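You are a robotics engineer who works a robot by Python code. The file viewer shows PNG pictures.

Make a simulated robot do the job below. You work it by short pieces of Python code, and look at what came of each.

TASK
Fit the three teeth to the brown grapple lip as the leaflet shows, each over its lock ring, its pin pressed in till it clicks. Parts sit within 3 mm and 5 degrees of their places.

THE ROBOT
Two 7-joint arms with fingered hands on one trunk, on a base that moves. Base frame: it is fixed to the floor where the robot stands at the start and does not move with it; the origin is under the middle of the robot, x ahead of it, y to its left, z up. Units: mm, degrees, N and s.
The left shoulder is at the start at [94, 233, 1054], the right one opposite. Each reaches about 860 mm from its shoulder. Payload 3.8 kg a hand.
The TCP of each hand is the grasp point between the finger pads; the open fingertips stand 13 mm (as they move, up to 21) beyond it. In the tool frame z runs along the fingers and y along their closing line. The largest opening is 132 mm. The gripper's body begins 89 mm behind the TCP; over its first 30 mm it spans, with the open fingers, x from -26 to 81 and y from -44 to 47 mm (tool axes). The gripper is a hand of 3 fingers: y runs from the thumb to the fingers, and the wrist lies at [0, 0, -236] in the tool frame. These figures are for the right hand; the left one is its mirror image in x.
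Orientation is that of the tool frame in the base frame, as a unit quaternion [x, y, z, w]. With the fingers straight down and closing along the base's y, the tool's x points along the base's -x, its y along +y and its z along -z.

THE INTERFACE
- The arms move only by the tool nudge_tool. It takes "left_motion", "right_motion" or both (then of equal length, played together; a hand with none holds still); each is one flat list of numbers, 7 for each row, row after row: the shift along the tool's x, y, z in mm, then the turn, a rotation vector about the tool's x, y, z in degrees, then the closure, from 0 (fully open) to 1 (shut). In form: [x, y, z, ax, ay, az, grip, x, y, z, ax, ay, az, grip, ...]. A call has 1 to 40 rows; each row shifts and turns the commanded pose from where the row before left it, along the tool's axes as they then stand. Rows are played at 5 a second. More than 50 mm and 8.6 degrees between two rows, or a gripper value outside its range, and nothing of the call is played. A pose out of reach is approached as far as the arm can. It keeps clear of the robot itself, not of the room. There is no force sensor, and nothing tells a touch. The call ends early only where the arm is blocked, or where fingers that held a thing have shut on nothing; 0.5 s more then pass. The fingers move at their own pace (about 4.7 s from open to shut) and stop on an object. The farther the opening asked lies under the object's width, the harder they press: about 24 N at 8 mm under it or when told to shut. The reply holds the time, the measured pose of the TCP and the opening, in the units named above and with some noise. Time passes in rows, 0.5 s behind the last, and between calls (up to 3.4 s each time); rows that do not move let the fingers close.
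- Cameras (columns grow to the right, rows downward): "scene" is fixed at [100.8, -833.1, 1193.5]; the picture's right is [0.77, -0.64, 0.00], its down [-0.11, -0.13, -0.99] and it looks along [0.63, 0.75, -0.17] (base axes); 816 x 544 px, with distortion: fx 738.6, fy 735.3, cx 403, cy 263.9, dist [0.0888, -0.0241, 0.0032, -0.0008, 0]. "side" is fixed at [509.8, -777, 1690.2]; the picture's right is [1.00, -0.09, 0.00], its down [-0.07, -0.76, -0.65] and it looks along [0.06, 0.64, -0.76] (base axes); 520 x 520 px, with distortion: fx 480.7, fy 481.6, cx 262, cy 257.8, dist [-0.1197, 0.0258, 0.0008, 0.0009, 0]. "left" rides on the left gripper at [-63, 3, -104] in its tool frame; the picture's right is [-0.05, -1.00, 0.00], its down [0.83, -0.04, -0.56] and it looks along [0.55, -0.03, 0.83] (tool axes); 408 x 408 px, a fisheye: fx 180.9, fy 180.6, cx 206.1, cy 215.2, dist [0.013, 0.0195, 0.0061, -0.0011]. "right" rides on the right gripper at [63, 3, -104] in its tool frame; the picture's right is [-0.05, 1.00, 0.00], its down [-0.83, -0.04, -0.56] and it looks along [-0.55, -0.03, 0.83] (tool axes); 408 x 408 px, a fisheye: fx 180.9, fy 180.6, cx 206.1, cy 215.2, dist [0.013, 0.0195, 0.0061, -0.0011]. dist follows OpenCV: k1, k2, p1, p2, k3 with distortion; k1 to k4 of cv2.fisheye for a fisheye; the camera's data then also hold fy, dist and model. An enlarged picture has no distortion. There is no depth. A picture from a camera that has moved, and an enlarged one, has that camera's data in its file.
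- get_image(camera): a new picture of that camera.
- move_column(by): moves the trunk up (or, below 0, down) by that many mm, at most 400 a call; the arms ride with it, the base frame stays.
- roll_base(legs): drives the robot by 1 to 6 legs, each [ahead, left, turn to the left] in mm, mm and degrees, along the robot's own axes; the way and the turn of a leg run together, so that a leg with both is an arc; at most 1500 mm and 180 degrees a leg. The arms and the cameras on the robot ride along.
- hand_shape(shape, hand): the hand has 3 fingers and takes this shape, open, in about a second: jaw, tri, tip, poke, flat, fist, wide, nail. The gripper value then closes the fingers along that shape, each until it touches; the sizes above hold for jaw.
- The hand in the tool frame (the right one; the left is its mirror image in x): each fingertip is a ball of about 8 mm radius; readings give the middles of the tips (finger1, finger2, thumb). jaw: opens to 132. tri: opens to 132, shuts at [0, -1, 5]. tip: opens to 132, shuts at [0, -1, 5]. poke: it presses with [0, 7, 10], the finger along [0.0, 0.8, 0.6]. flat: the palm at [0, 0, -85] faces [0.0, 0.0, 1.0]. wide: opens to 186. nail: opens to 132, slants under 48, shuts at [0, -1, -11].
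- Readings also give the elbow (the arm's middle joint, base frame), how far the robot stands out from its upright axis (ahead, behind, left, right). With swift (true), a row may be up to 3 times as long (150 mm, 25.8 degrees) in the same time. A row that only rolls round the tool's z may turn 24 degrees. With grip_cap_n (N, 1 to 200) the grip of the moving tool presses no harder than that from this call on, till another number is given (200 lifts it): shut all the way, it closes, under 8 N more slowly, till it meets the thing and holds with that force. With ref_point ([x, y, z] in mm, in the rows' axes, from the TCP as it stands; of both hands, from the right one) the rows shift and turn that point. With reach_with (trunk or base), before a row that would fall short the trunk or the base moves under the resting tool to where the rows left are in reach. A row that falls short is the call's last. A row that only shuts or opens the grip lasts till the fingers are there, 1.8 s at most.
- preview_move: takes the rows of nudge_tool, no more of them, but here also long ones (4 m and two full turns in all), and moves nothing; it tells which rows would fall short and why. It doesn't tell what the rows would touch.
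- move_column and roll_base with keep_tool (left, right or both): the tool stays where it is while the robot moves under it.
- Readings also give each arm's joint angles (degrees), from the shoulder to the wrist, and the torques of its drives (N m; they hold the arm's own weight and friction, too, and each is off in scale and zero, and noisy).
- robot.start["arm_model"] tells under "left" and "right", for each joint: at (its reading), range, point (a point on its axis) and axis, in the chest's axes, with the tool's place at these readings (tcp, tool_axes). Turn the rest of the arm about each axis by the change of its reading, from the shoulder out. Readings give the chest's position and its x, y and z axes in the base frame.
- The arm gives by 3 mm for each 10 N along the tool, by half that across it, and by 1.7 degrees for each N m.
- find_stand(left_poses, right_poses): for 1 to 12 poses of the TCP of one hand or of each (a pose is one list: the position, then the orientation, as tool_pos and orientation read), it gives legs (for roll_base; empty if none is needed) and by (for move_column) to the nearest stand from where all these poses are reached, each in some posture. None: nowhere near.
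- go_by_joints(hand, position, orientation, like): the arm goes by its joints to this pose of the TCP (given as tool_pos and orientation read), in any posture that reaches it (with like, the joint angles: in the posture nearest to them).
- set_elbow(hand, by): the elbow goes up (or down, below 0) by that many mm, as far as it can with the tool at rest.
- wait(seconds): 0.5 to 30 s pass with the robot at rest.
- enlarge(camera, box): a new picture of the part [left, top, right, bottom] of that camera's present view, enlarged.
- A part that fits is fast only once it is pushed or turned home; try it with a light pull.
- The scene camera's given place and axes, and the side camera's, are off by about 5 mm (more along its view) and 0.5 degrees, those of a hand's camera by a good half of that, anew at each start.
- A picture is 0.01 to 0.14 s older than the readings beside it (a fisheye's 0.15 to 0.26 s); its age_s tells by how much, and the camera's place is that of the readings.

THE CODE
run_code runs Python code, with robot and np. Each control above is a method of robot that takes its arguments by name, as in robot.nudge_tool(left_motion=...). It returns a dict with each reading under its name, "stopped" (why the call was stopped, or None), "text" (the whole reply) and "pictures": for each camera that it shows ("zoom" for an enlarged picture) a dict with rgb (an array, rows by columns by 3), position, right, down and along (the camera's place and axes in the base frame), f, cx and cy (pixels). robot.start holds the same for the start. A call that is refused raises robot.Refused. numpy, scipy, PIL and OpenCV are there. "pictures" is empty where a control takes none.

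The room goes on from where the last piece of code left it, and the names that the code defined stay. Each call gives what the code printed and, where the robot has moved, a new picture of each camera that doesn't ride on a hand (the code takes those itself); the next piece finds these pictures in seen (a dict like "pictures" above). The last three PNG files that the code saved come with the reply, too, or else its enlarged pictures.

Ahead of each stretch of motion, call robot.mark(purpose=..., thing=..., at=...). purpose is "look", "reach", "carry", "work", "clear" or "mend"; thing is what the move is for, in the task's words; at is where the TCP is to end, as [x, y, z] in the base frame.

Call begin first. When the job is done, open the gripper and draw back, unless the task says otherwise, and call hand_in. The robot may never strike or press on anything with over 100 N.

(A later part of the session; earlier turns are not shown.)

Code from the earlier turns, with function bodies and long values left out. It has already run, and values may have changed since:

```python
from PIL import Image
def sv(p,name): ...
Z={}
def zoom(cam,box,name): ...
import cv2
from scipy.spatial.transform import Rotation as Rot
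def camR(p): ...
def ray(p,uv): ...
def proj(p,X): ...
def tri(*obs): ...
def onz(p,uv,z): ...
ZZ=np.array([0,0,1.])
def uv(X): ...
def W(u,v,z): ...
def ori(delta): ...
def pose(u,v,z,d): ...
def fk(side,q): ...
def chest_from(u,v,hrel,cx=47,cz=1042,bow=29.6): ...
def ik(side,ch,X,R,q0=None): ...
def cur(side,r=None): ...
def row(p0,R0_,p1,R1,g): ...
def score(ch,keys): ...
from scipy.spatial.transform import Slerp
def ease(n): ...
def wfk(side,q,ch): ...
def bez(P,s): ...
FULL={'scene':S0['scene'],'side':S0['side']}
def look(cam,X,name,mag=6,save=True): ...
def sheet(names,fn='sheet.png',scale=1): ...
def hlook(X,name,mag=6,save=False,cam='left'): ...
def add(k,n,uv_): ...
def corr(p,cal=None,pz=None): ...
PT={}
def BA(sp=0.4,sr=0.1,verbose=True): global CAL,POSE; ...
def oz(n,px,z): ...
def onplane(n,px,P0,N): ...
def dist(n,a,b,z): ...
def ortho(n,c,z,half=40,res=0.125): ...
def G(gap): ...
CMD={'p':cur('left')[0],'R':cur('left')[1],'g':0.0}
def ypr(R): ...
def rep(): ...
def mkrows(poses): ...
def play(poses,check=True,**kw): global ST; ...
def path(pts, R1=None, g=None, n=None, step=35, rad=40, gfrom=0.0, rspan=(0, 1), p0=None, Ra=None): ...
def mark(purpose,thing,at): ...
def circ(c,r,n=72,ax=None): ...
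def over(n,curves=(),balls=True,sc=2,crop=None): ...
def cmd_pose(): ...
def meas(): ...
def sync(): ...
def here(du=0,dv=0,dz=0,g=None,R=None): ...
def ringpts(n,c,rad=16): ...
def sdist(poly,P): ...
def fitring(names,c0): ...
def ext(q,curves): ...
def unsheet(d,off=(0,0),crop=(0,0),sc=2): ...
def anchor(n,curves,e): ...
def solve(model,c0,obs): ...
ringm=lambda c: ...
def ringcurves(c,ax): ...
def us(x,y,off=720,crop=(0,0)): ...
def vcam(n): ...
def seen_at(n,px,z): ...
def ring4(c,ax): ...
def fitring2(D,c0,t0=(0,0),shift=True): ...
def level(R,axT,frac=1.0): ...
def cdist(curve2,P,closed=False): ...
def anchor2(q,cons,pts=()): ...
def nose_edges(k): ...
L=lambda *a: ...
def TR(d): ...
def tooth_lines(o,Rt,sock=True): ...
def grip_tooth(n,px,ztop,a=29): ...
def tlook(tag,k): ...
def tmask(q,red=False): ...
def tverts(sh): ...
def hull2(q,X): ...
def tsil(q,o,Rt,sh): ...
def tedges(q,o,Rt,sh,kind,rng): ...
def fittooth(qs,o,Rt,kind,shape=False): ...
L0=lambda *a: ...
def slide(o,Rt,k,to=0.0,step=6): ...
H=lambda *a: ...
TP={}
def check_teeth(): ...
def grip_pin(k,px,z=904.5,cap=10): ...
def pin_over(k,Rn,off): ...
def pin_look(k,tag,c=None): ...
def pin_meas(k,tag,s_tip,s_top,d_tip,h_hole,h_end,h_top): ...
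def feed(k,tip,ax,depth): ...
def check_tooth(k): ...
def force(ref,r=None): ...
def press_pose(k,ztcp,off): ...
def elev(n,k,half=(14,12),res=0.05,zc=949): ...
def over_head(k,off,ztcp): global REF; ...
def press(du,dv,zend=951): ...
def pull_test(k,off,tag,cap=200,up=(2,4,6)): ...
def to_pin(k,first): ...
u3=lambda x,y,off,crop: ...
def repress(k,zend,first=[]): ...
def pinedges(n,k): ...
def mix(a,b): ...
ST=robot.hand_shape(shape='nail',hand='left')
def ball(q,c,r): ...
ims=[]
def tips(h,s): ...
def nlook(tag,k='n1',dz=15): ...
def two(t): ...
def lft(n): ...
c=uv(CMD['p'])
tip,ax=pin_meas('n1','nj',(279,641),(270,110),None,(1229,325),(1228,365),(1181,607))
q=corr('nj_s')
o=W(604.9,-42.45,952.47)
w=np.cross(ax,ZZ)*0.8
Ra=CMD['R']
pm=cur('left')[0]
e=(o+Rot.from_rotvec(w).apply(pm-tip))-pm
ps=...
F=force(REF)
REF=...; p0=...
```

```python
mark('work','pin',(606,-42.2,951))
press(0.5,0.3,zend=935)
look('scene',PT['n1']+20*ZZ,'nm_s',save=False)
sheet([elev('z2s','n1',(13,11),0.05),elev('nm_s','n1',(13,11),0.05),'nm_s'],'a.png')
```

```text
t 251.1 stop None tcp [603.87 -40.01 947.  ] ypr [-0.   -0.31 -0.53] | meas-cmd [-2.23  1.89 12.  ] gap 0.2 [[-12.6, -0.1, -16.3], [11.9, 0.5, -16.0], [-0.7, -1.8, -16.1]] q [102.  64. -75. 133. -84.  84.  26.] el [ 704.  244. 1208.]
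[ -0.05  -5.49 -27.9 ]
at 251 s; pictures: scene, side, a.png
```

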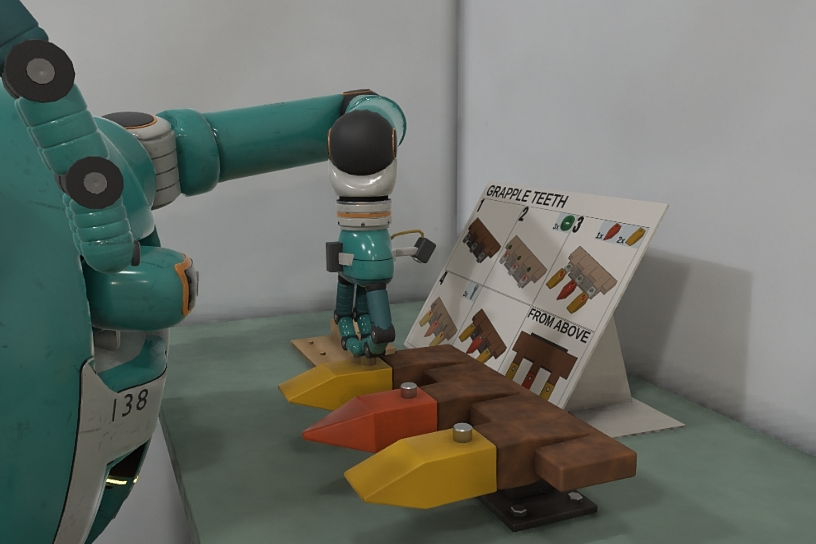

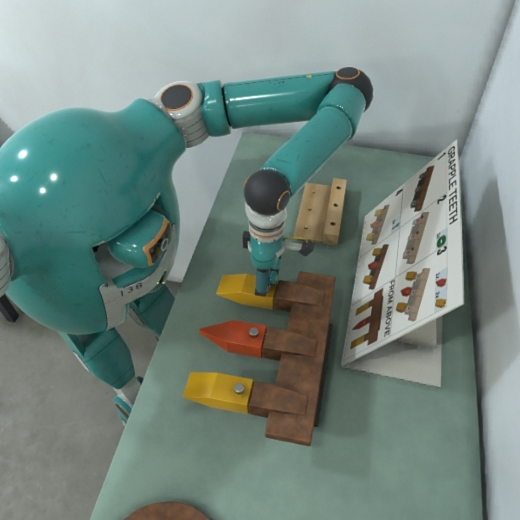

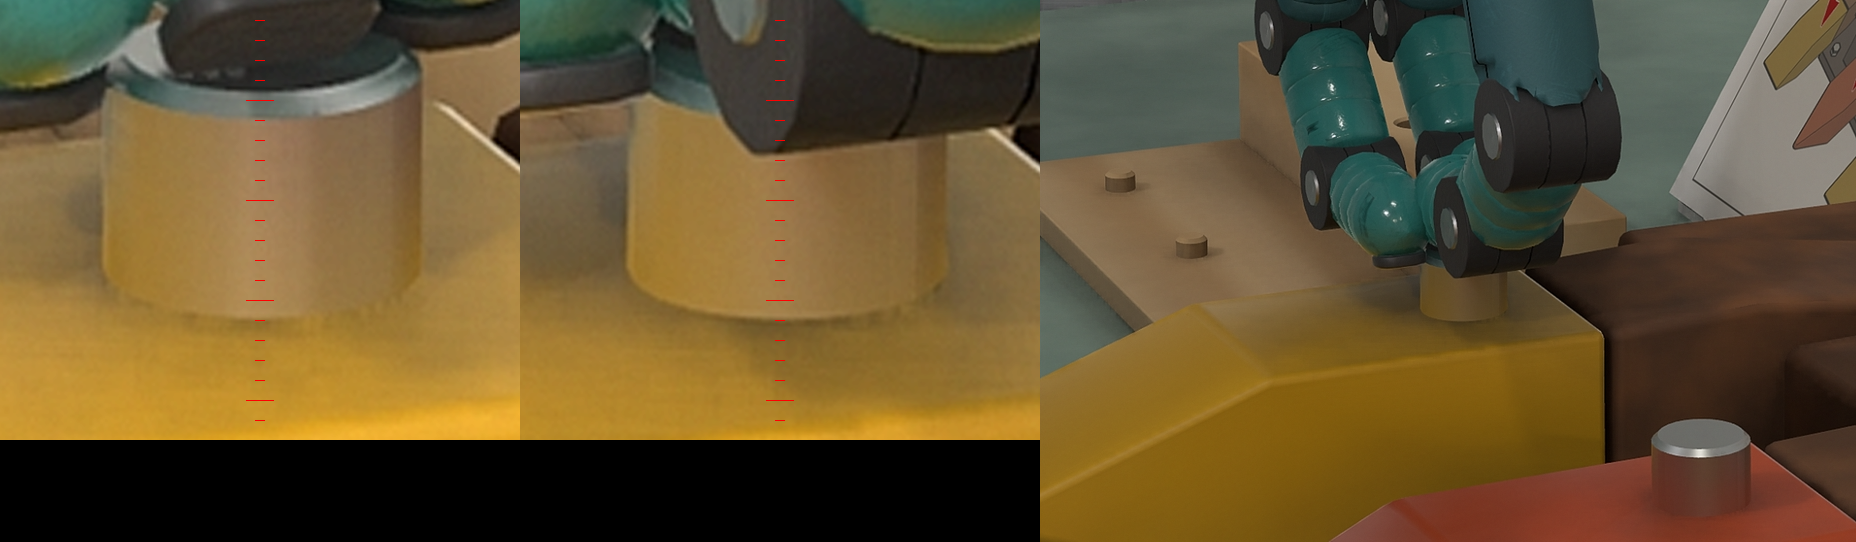

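```python
press(-0.5,2.0,zend=928)
look('scene',PT['n1']+20*ZZ,'nn_s',save=False)
c=uv(CMD['p']); mark('clear','pin',(605.3,-42,975))
play([here(0,-2*min(1,2*s),(975-c[2])*s) for s in ease(6)],check=False); print(force(REF))
look('scene',PT['n1']+20*ZZ,'no_s',save=False)
sheet([elev('nn_s','n1',(13,11),0.06),elev('no_s','n1',(13,11),0.06),elev('kkn1','n1',(13,11),0.06),elev('e1_s','n1',(13,11),0.06)],'a.png')
```

```text
t 251.8 stop None tcp [605.47 -39.41 945.4 ] ypr [-0.   -0.61 -0.95] | meas-cmd [-0.13  0.49 17.4 ] gap 0.2 [[-12.3, 0.1, -17.0], [11.9, -1.0, -15.9], [-0.2, -2.1, -18.4]] q [102.  64. -75. 133. -84.  84.  26.] el [ 706.  242. 1204.]
[ -0.14  -5.17 -43.28]
t 253.5 stop None tcp [605.63 -40.62 975.1 ] ypr [-0.01 -0.11  0.02] | meas-cmd [0.03 1.28 0.1 ] gap 0.2 [[-11.7, 0.7, -13.0], [12.2, 1.6, -12.6], [-0.8, -2.4, -14.1]] q [106.  65. -73. 132. -79.  86.  25.] el [ 703.  240. 1225.]
[-0.18  0.5   1.52]
at 254 s; pictures: scene, side, a.png
```

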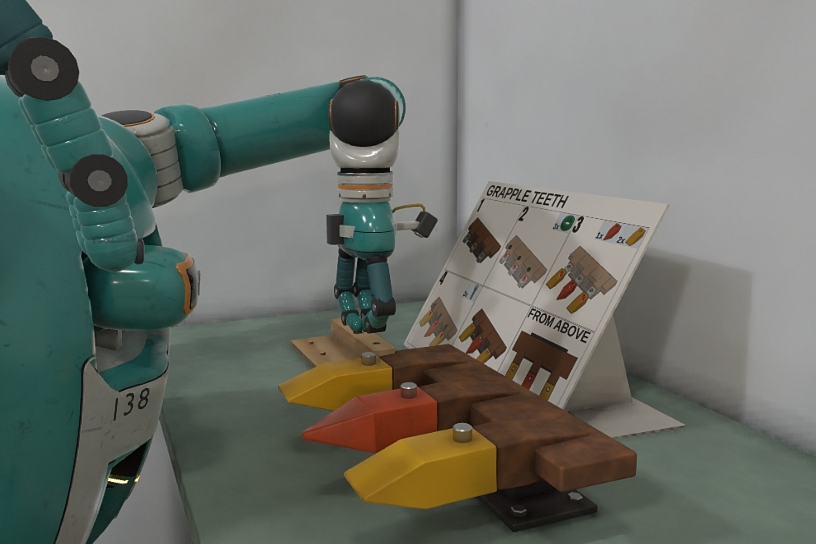

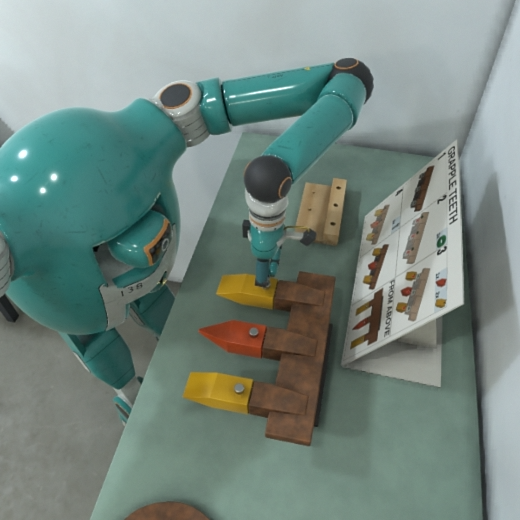

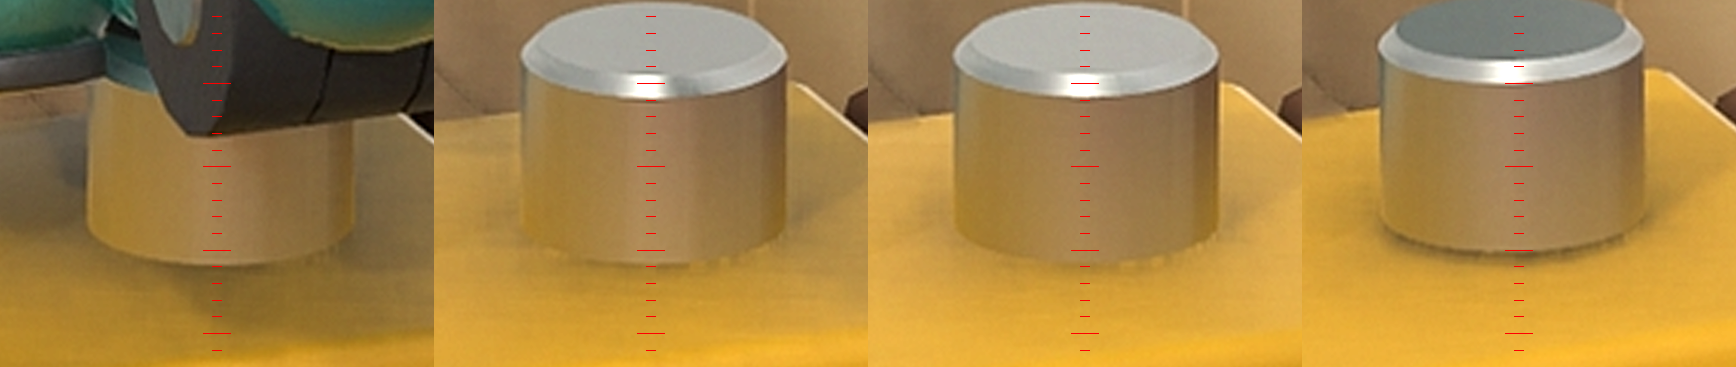

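```python
L=[]
for n,q in Z.items():
    if isinstance(q,dict) and q.get('cam')=='scene' and q['ST']['t']>143:
        c=proj(corr(n),PT['n1']+13*ZZ)[0]; H,Wd=np.asarray(q['rgb']).shape[:2]
        if 60<c[0]<Wd-60 and 45<c[1]<H-45: L.append((q['ST']['t'],n))
L.sort(); print(L)
def lab(im,s):
    im=im.copy(); cv2.putText(im,s,(4,im.shape[0]-8),cv2.FONT_HERSHEY_SIMPLEX,0.6,(0,0,255),2); return im
sel=[x for x in L if 147<x[0]<210]
ims=[lab(elev(n,'n1',(13,11),0.07),'%s %.0f'%(n,t)) for t,n in sel]
while len(ims)%5: ims.append(ims[0]*0)
Image.fromarray(np.vstack([np.hstack(ims[i:i+5]) for i in range(0,len(ims),5)])).save('a.png')
```

```text
Traceback (most recent call last):
  File "code131", line 3, in <module>
    if isinstance(q,dict) and q.get('cam')=='scene' and q['ST']['t']>143:
                                                        ~^^^^^^
KeyError: 'ST'
at 254 s; pictures: none, as the robot has not moved
```

```python
L=[]
for n,q in Z.items():
    if isinstance(q,dict) and q.get('cam')=='scene' and 'ST' in q and q['ST']['t']>143:
        c=proj(corr(n),PT['n1']+13*ZZ)[0]; Hh_,Wd=np.asarray(q['rgb']).shape[:2]
        if 60<c[0]<Wd-60 and 45<c[1]<Hh_-45: L.append((q['ST']['t'],n))
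L.sort(); print(L)
def lab(im,s):
    im=im.copy(); cv2.putText(im,s,(4,im.shape[0]-8),cv2.FONT_HERSHEY_SIMPLEX,0.6,(0,0,255),2); return im
sel=[x for x in L if 147<x[0]<210]
ims=[lab(elev(n,'n1',(13,11),0.07),'%s %.0f'%(n,t)) for t,n in sel]
while len(ims)%5: ims.append(ims[0]*0)
Image.fromarray(np.vstack([np.hstack(ims[i:i+5]) for i in range(0,len(ims),5)])).save('a.png')
```

```text
[(143.9, 'w1f_s'), (147.7, 'x10'), (148.9, 'x11'), (153.1, 'e1_s'), (161.5, 'w2_s'), (163.9, 'w2b_s'), (166.8, 'w2c_s'), (168.8, 'w2d_s'), (172.8, 'x20'), (173.9, 'x21'), (179.7, 'e1b_s'), (205.8, 'z1s'), (207.0, 'z2s'), (209.0, 'fn1_s'), (215.0, 'gn1_s'), (223.1, 'jn1_s'), (223.1, 'kkn1'), (223.1, 'kkn2'), (228.6, 'na_s'), (230.0, 'nb_s'), (231.7, 'nc0_s'), (232.3, 'nc1_s'), (233.1, 'nc2_s'), (233.8, 'nc3_s'), (235.5, 'nd_s'), (237.2, 'ne_s'), (239.0, 'nf_s'), (240.5, 'ng_s'), (241.2, 'nh_s'), (241.9, 'ni_s'), (243.8, 'nj_s'), (246.1, 'nk_s'), (248.9, 'nl_s'), (251.1, 'nm_s'), (251.8, 'nn_s'), (253.5, 'no_s')]
at 254 s; pictures: a.png
```

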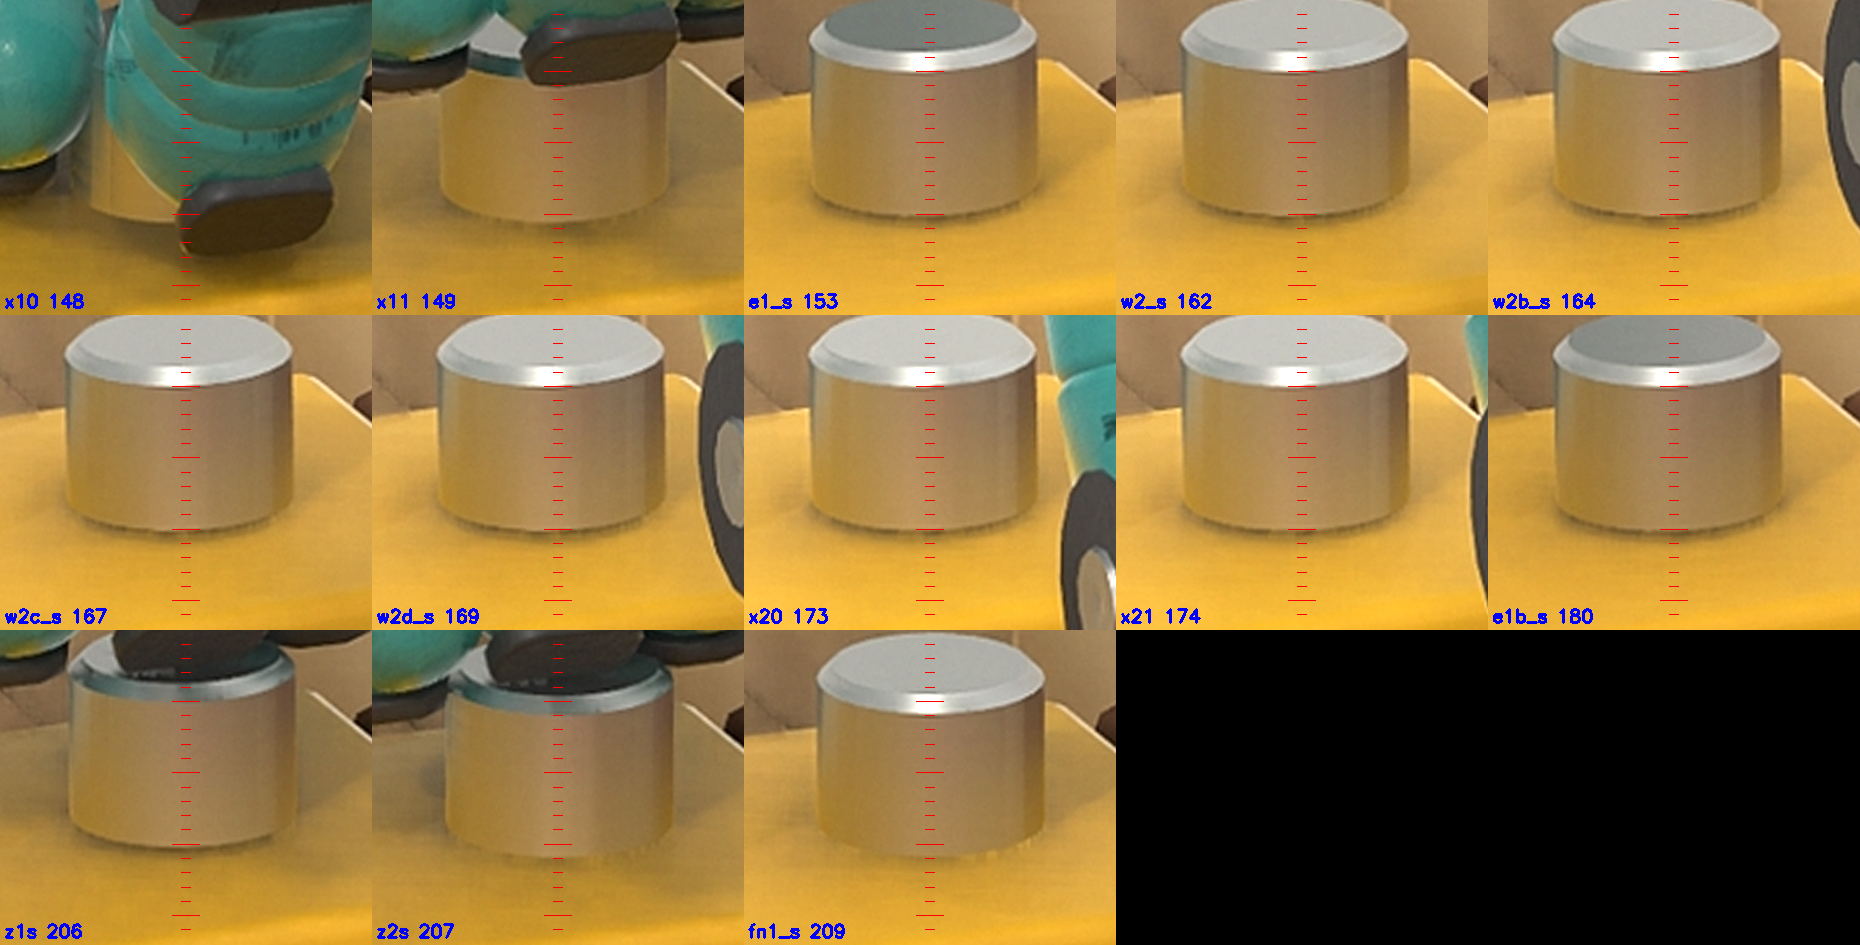

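```python
mark('clear','pin',(610,110,1085))
play(path([(605.6,-42,1050),(610,110,1085)],ori(0),0.0,n=18,rad=60))
FULL.clear() if False else None
ims=[]
for k in ('n1','n2','n3'):
    look('scene',PT[k]+20*ZZ,'end'+k,save=False); ims.append(elev('end'+k,k,(18,16),0.07))
sheet(ims,'b.png')
```

```text
t 257.7 stop None tcp [ 608.87  111.17 1085.3 ] ypr [-0.01 -0.13 -0.1 ] | meas-cmd [-1.13  1.17  0.3 ] gap 131.7 [[-11.6, 73.5, 5.4], [12.4, 74.6, 4.9], [-0.2, -75.4, 3.7]] q [107. 100. -57. 138. -56.  97.   2.] el [ 594.  405. 1270.]
at 258 s; pictures: scene, side, b.png
```

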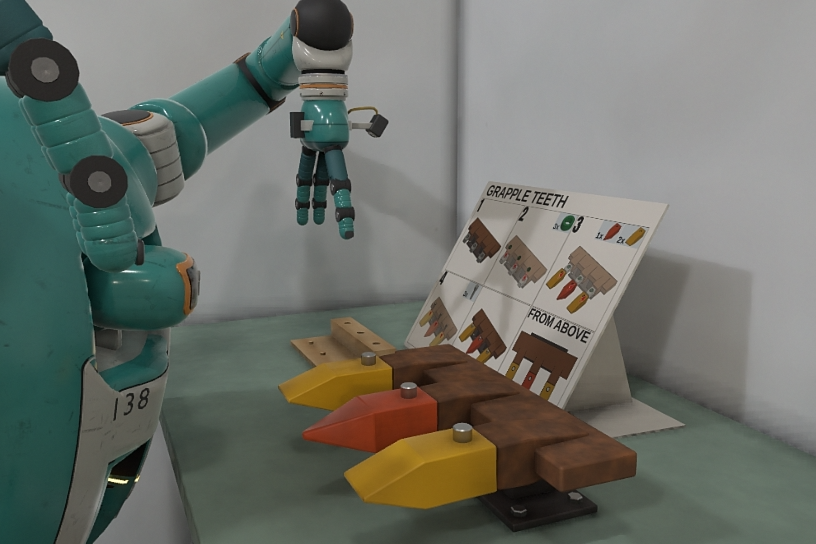

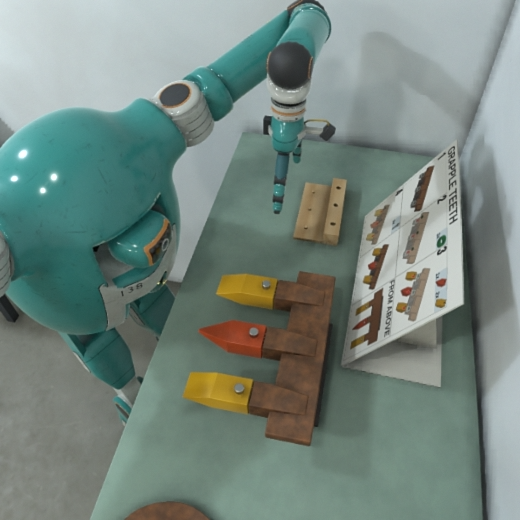

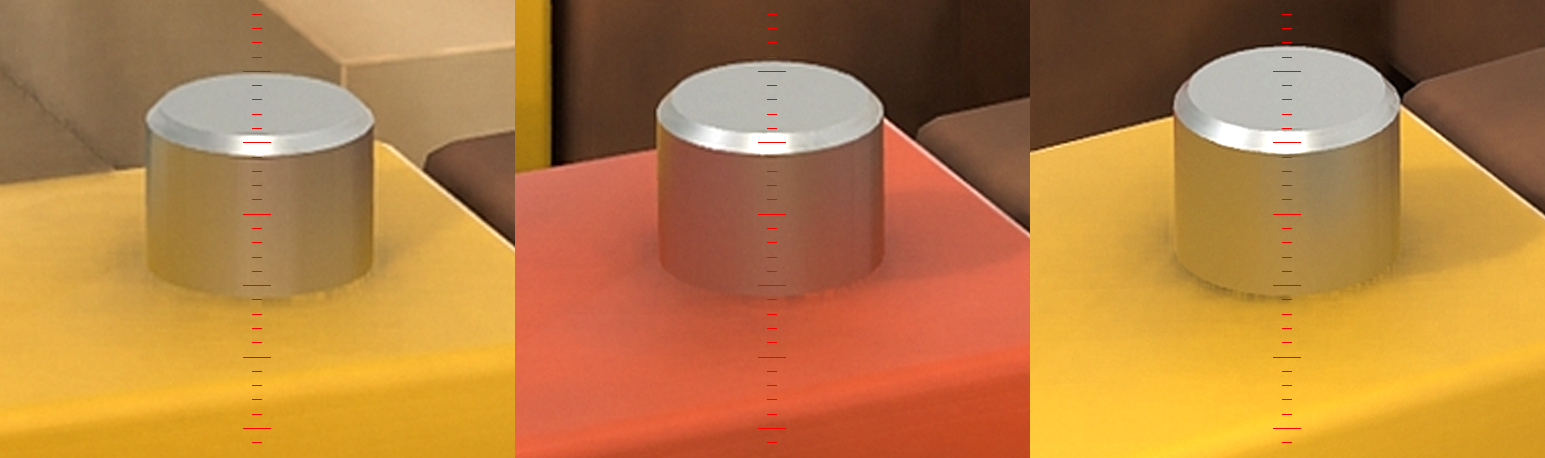

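```python
check_teeth()
look('side',PT['n2']+W(0,0,-10),'end_d',2.6,save=False); look('scene',PT['n2']+W(0,-40,-10),'end_s',2.1,save=False)
sheet(['end_s','end_d'],'a.png')
```

```text
tooth [604.52 -42.58 943.89] ypr [-0.   -0.14  0.77] med 0.11 [110, 160] 
n1 [-0.7  -0.19  7.42]
tooth [ 603.98 -153.47  944.68] ypr [-0.09 -1.29  0.9 ] med 0.072 [71, 126] 
n2 [-1.27 -0.92  8.19]
tooth [ 604.22 -262.83  944.4 ] ypr [ 0.01 -1.53  0.68] med 0.121 [190, 178] 
n3 [-1.   -0.09  7.83]
at 258 s; pictures: a.png
```

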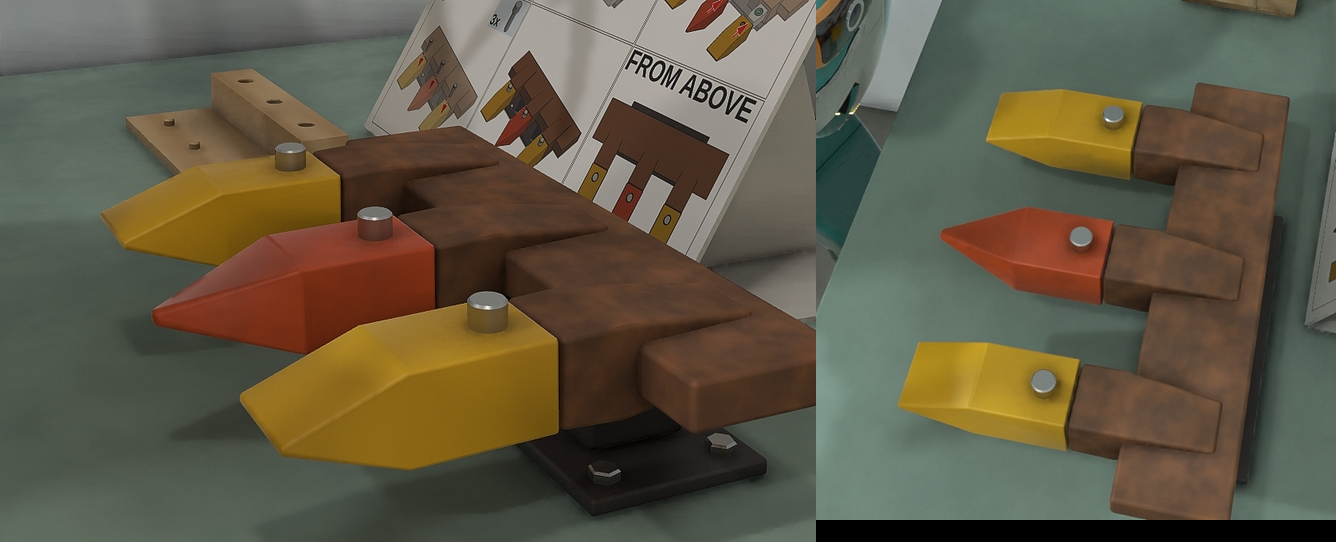

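Request:
hand_in()

```text
Handed in.
```

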